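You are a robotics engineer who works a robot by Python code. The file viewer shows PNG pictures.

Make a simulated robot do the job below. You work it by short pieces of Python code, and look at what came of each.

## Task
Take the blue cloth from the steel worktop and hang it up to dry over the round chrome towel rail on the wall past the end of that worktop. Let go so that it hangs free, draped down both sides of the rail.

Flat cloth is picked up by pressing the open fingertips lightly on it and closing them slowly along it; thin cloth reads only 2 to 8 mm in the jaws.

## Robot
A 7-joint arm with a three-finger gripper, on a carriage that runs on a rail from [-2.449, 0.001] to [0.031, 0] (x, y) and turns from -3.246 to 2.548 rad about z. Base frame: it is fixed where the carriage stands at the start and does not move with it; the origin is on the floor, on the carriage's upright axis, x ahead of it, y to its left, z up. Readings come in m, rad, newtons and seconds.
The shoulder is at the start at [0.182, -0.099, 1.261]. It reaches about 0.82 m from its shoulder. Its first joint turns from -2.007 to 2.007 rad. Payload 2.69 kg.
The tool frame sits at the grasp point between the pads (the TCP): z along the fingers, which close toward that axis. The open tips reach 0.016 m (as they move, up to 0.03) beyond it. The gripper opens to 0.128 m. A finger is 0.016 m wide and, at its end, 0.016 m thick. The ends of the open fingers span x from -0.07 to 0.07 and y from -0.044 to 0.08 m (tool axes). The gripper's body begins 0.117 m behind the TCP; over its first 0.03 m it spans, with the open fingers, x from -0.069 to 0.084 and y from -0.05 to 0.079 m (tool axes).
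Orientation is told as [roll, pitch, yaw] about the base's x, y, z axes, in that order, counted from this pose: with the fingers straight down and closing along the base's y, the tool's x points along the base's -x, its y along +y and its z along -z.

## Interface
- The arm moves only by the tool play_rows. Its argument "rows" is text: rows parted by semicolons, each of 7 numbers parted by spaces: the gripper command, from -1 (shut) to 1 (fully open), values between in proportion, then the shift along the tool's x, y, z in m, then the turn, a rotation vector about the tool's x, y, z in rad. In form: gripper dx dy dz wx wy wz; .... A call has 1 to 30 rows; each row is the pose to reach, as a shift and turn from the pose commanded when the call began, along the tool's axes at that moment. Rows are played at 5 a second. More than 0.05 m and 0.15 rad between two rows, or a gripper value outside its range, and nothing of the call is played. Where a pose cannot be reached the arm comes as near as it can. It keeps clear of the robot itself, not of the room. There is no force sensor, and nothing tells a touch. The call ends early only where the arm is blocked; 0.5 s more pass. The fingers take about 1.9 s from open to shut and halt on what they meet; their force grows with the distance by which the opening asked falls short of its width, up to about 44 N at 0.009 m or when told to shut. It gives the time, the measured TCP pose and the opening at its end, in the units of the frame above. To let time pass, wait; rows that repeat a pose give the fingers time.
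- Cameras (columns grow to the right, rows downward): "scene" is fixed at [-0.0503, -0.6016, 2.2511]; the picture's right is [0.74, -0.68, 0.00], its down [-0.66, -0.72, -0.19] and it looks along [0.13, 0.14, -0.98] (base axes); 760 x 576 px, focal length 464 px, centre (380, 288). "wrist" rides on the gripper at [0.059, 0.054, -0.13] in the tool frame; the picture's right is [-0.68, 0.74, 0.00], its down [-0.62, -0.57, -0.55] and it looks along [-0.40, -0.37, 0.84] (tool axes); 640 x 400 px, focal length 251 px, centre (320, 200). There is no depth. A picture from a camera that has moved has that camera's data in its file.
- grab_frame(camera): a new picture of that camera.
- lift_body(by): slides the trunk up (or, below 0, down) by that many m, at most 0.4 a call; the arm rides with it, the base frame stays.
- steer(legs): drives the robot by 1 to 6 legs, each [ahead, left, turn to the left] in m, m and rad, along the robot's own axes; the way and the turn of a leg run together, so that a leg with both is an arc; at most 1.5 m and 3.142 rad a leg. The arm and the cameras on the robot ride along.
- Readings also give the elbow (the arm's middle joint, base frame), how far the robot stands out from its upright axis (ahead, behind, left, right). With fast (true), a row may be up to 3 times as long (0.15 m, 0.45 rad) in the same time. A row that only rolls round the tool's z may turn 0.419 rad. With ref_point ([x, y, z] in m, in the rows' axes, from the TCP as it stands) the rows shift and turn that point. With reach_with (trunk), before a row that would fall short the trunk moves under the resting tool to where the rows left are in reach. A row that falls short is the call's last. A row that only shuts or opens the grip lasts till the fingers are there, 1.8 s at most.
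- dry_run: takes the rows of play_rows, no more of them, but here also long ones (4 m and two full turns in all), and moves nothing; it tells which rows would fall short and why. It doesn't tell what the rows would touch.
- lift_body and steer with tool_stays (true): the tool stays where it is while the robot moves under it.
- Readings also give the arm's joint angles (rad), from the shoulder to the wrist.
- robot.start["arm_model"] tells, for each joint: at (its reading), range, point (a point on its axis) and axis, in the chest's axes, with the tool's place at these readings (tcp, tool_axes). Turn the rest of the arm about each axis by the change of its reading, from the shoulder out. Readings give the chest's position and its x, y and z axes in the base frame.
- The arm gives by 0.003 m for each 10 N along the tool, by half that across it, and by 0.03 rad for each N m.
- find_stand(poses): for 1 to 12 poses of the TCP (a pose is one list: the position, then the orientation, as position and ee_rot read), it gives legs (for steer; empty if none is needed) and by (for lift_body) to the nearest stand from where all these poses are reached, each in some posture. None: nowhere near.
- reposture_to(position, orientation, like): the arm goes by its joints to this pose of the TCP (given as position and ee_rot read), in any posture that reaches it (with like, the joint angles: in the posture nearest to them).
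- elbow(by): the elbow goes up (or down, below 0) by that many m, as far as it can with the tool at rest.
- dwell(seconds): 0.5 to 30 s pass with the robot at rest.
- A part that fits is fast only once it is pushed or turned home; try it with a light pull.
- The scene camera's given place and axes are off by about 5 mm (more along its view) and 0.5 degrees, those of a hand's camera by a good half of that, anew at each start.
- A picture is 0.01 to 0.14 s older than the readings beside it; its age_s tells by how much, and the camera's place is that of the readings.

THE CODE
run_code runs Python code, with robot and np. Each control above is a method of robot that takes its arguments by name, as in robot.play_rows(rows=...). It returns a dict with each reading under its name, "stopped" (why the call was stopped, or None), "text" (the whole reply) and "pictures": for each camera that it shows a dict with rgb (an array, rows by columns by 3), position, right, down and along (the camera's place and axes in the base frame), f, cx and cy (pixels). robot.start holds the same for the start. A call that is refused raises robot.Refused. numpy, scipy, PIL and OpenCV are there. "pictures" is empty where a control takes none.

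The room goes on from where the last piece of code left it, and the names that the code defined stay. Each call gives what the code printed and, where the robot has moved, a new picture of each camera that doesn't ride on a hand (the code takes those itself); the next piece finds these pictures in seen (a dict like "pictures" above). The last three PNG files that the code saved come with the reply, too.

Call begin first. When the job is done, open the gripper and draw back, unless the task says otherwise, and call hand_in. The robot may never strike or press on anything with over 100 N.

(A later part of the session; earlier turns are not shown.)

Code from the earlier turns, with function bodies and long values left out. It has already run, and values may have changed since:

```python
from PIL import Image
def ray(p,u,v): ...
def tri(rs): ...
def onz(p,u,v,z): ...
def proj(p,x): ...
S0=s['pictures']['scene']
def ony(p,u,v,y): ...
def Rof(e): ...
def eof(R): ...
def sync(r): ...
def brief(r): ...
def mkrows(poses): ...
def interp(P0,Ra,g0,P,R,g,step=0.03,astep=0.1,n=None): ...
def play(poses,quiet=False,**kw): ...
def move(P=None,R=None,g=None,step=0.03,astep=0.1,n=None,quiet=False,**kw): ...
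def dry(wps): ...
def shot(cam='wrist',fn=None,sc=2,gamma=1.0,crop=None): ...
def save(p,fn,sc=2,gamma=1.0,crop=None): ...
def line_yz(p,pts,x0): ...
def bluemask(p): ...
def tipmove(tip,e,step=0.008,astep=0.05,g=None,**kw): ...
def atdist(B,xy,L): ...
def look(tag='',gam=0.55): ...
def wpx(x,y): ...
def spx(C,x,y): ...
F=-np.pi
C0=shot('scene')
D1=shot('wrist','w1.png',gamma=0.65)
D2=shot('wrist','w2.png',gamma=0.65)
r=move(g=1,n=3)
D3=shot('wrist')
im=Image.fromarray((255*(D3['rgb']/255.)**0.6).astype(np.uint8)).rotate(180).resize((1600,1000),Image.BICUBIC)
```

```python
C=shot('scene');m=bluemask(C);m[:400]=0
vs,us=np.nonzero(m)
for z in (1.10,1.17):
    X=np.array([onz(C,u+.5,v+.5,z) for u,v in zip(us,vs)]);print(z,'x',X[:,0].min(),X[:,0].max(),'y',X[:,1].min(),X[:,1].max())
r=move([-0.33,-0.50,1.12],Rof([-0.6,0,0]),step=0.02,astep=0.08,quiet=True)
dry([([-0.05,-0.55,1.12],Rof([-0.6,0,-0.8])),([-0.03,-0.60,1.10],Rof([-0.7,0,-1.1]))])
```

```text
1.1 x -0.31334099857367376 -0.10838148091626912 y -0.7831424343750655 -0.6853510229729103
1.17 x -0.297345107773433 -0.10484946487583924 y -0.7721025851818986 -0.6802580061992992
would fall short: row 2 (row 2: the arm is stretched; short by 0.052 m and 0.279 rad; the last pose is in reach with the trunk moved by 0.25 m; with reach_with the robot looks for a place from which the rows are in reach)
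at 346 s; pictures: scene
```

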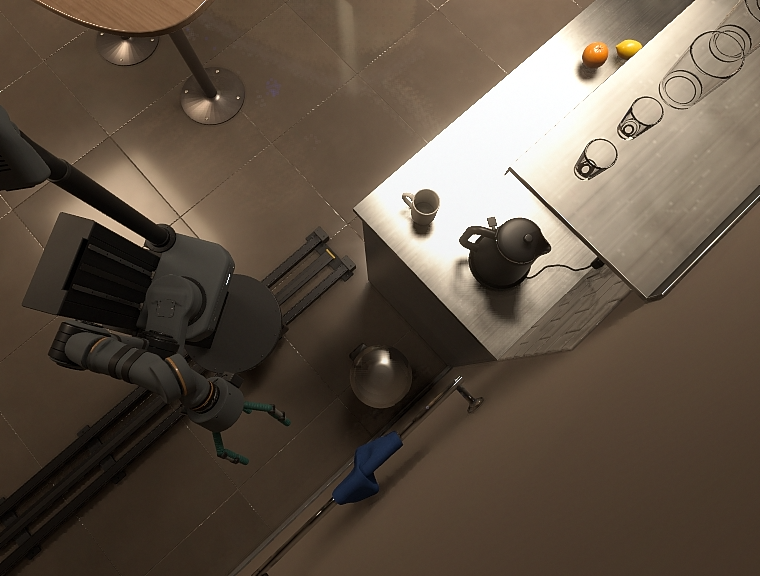

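```python
r=robot.lift_body(by=0.2,tool_stays=True);sync(r)
r=move([-0.05,-0.55,1.10],Rof([-0.7,0,-0.8]),step=0.02,astep=0.08)
r=move([-0.03,-0.60,1.08],Rof([-0.75,0,-1.1]),step=0.02,astep=0.08)
D4=shot('wrist');
im=Image.fromarray((255*(D4['rgb']/255.)**0.6).astype(np.uint8)).rotate(180).resize((1600,1000),Image.BICUBIC);im.save('w1.png')
```

```text
t 353.7 pos [-0.0487, -0.5511, 1.1006] rot [-0.697, -0.009, -0.804] w 0.1279 stop None 
  q [0.529, -1.025, 0.775, 1.236, -1.185, 1.691, -0.005] elbow [-0.1217, -0.3147, 1.3848] base [-0.3581, 0.0004, -1.005] trunk [-0.822, 0.168]
t 355.1 pos [-0.0312, -0.6016, 1.0824] rot [-0.75, -0.005, -1.104] w 0.1279 stop None 
  q [0.045, -0.337, 1.101, 0.677, -1.382, 2.063, -0.26] elbow [-0.0369, -0.3637, 1.302] base [-0.3581, 0.0004, -1.005] trunk [-0.822, 0.168]
at 355 s; pictures: scene, w1.png
```

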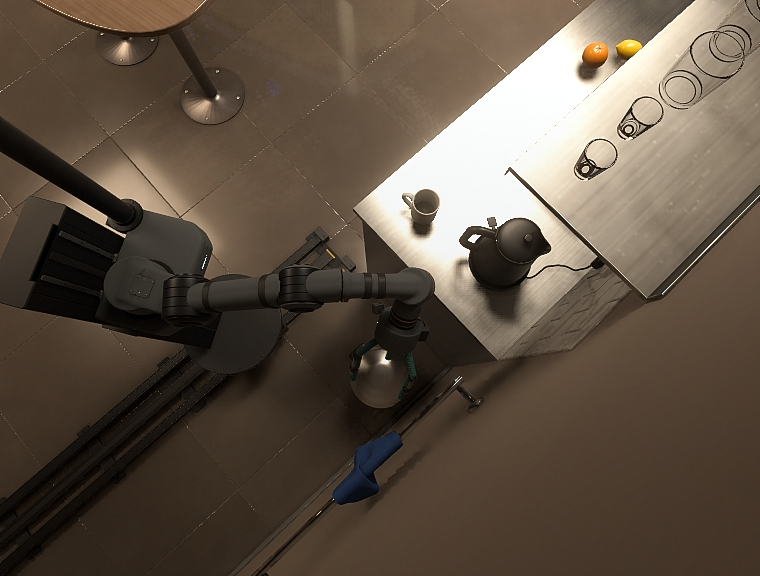

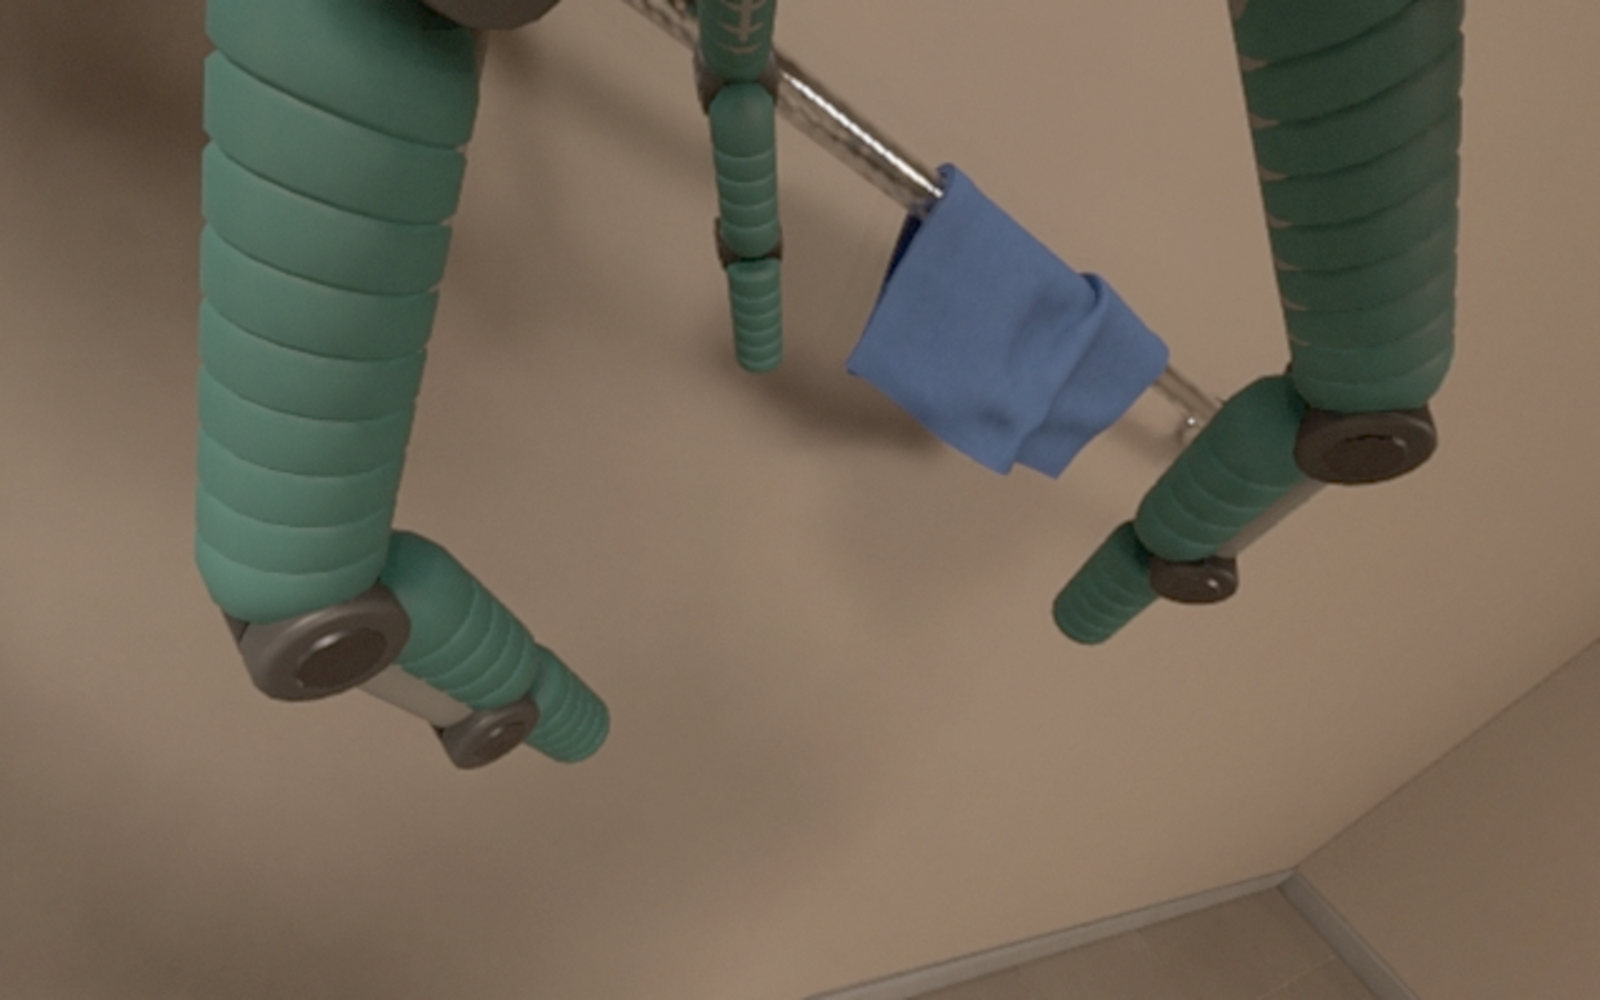

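```python
r=move([-0.15,-0.45,1.2],Rof([-0.5,0,-0.3]),step=0.02,astep=0.08)
E1=shot('wrist')
robot.dwell(seconds=25)
E2=shot('wrist');C1=shot('scene')
def cen(p,lo=0):
    m=bluemask(p);m[:lo]=0;v,u=np.nonzero(m);return round(u.mean(),2),round(v.mean(),2),len(u)
print('scene',cen(C0,400),cen(C1,400));print('wrist',cen(E1),cen(E2))
a=Image.fromarray(S0['rgb']).crop((330,0,760,430));b=Image.fromarray(C1['rgb']).crop((330,0,760,430))
M=Image.new('RGB',(860,430));M.paste(a,(0,0));M.paste(b,(430,0));M.resize((1720,860),Image.BICUBIC).save('cmp.png')
save(E2,'w1.png',gamma=0.7)
```

```text
t 358.5 pos [-0.1496, -0.4505, 1.2015] rot [-0.503, -0.006, -0.309] w 0.1279 stop None 
  q [0.869, -1.435, 0.07, 1.82, -0.953, 1.456, -0.367] elbow [-0.3192, -0.2244, 1.4839] base [-0.3581, 0.0004, -1.005] trunk [-0.822, 0.168]
scene (np.float64(366.42), np.float64(465.04), 1685) (np.float64(366.48), np.float64(464.8), 1673)
wrist (np.float64(238.8), np.float64(224.4), 6998) (np.float64(239.12), np.float64(224.51), 7012)
at 384 s; pictures: scene, cmp.png, w1.png
```

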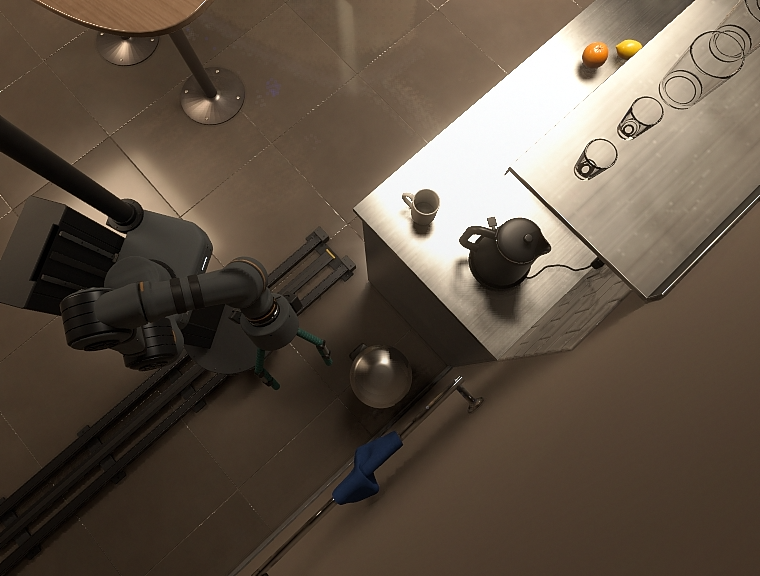

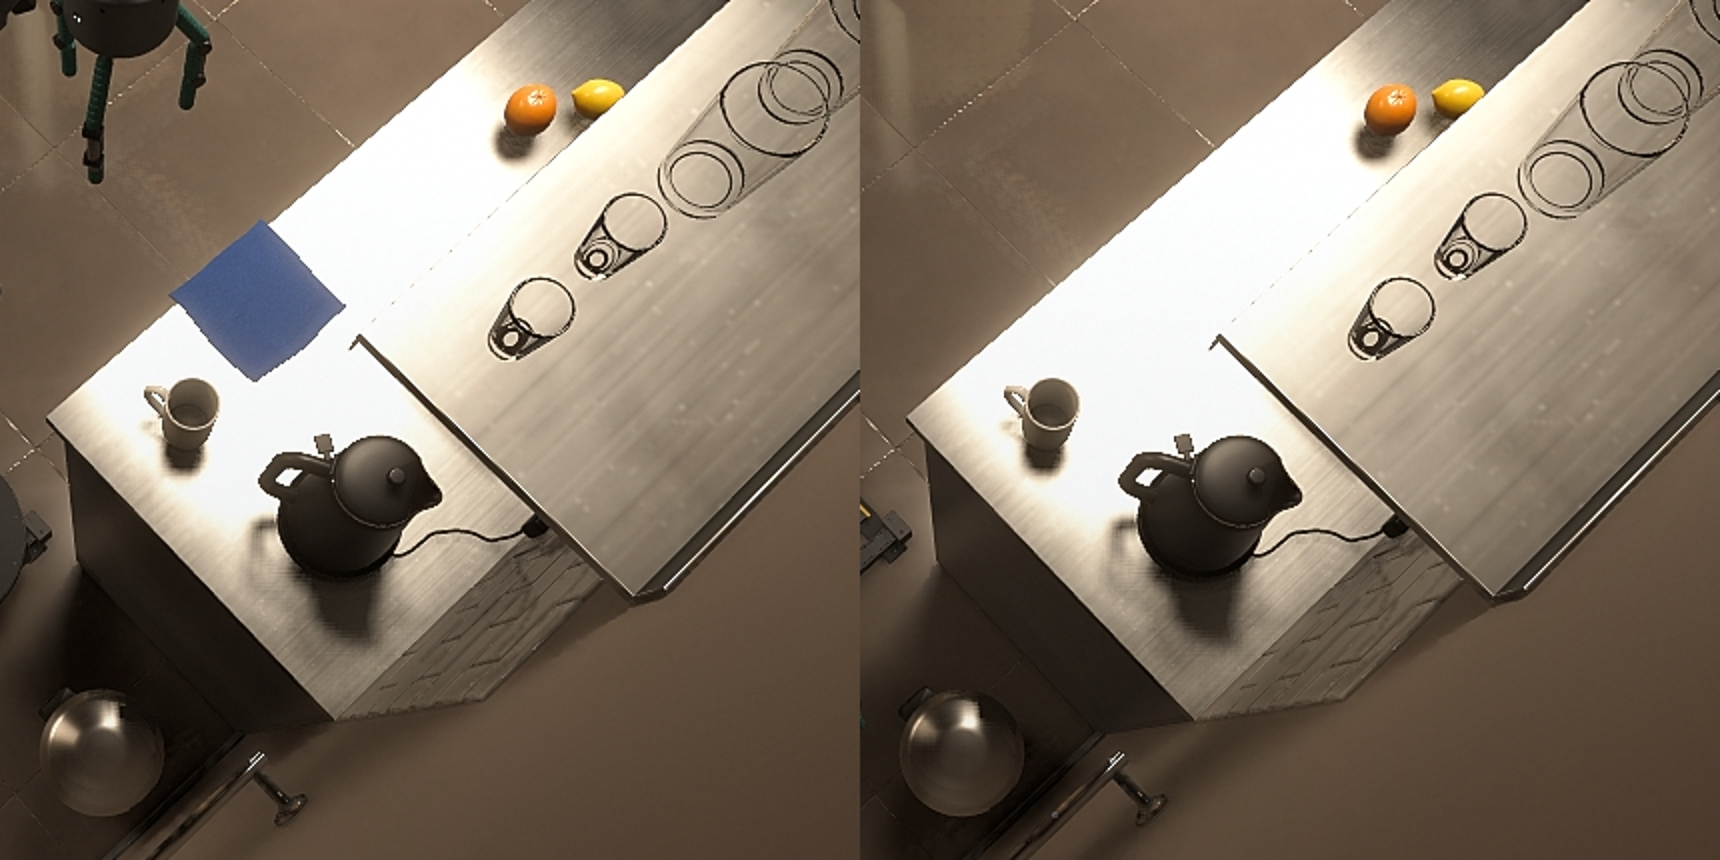

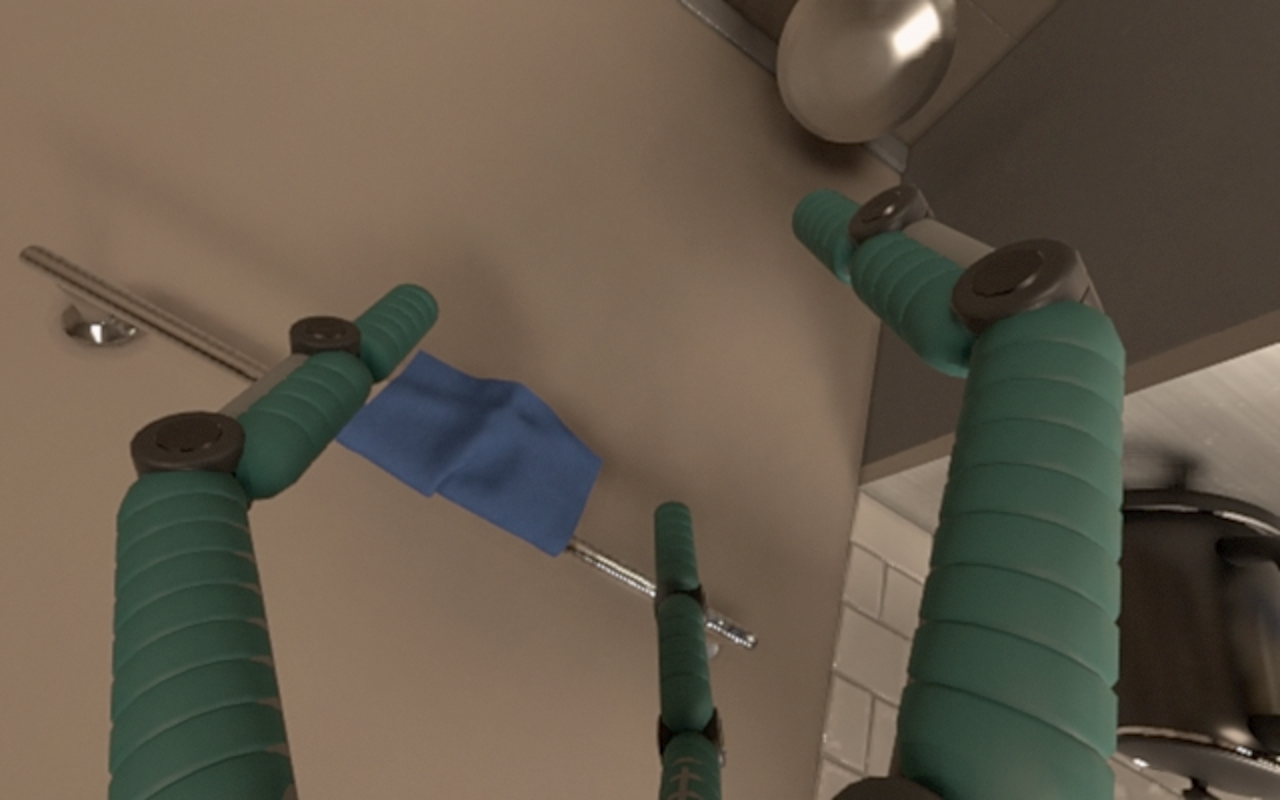

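Request:
hand_in()

```text
Handed in.
```

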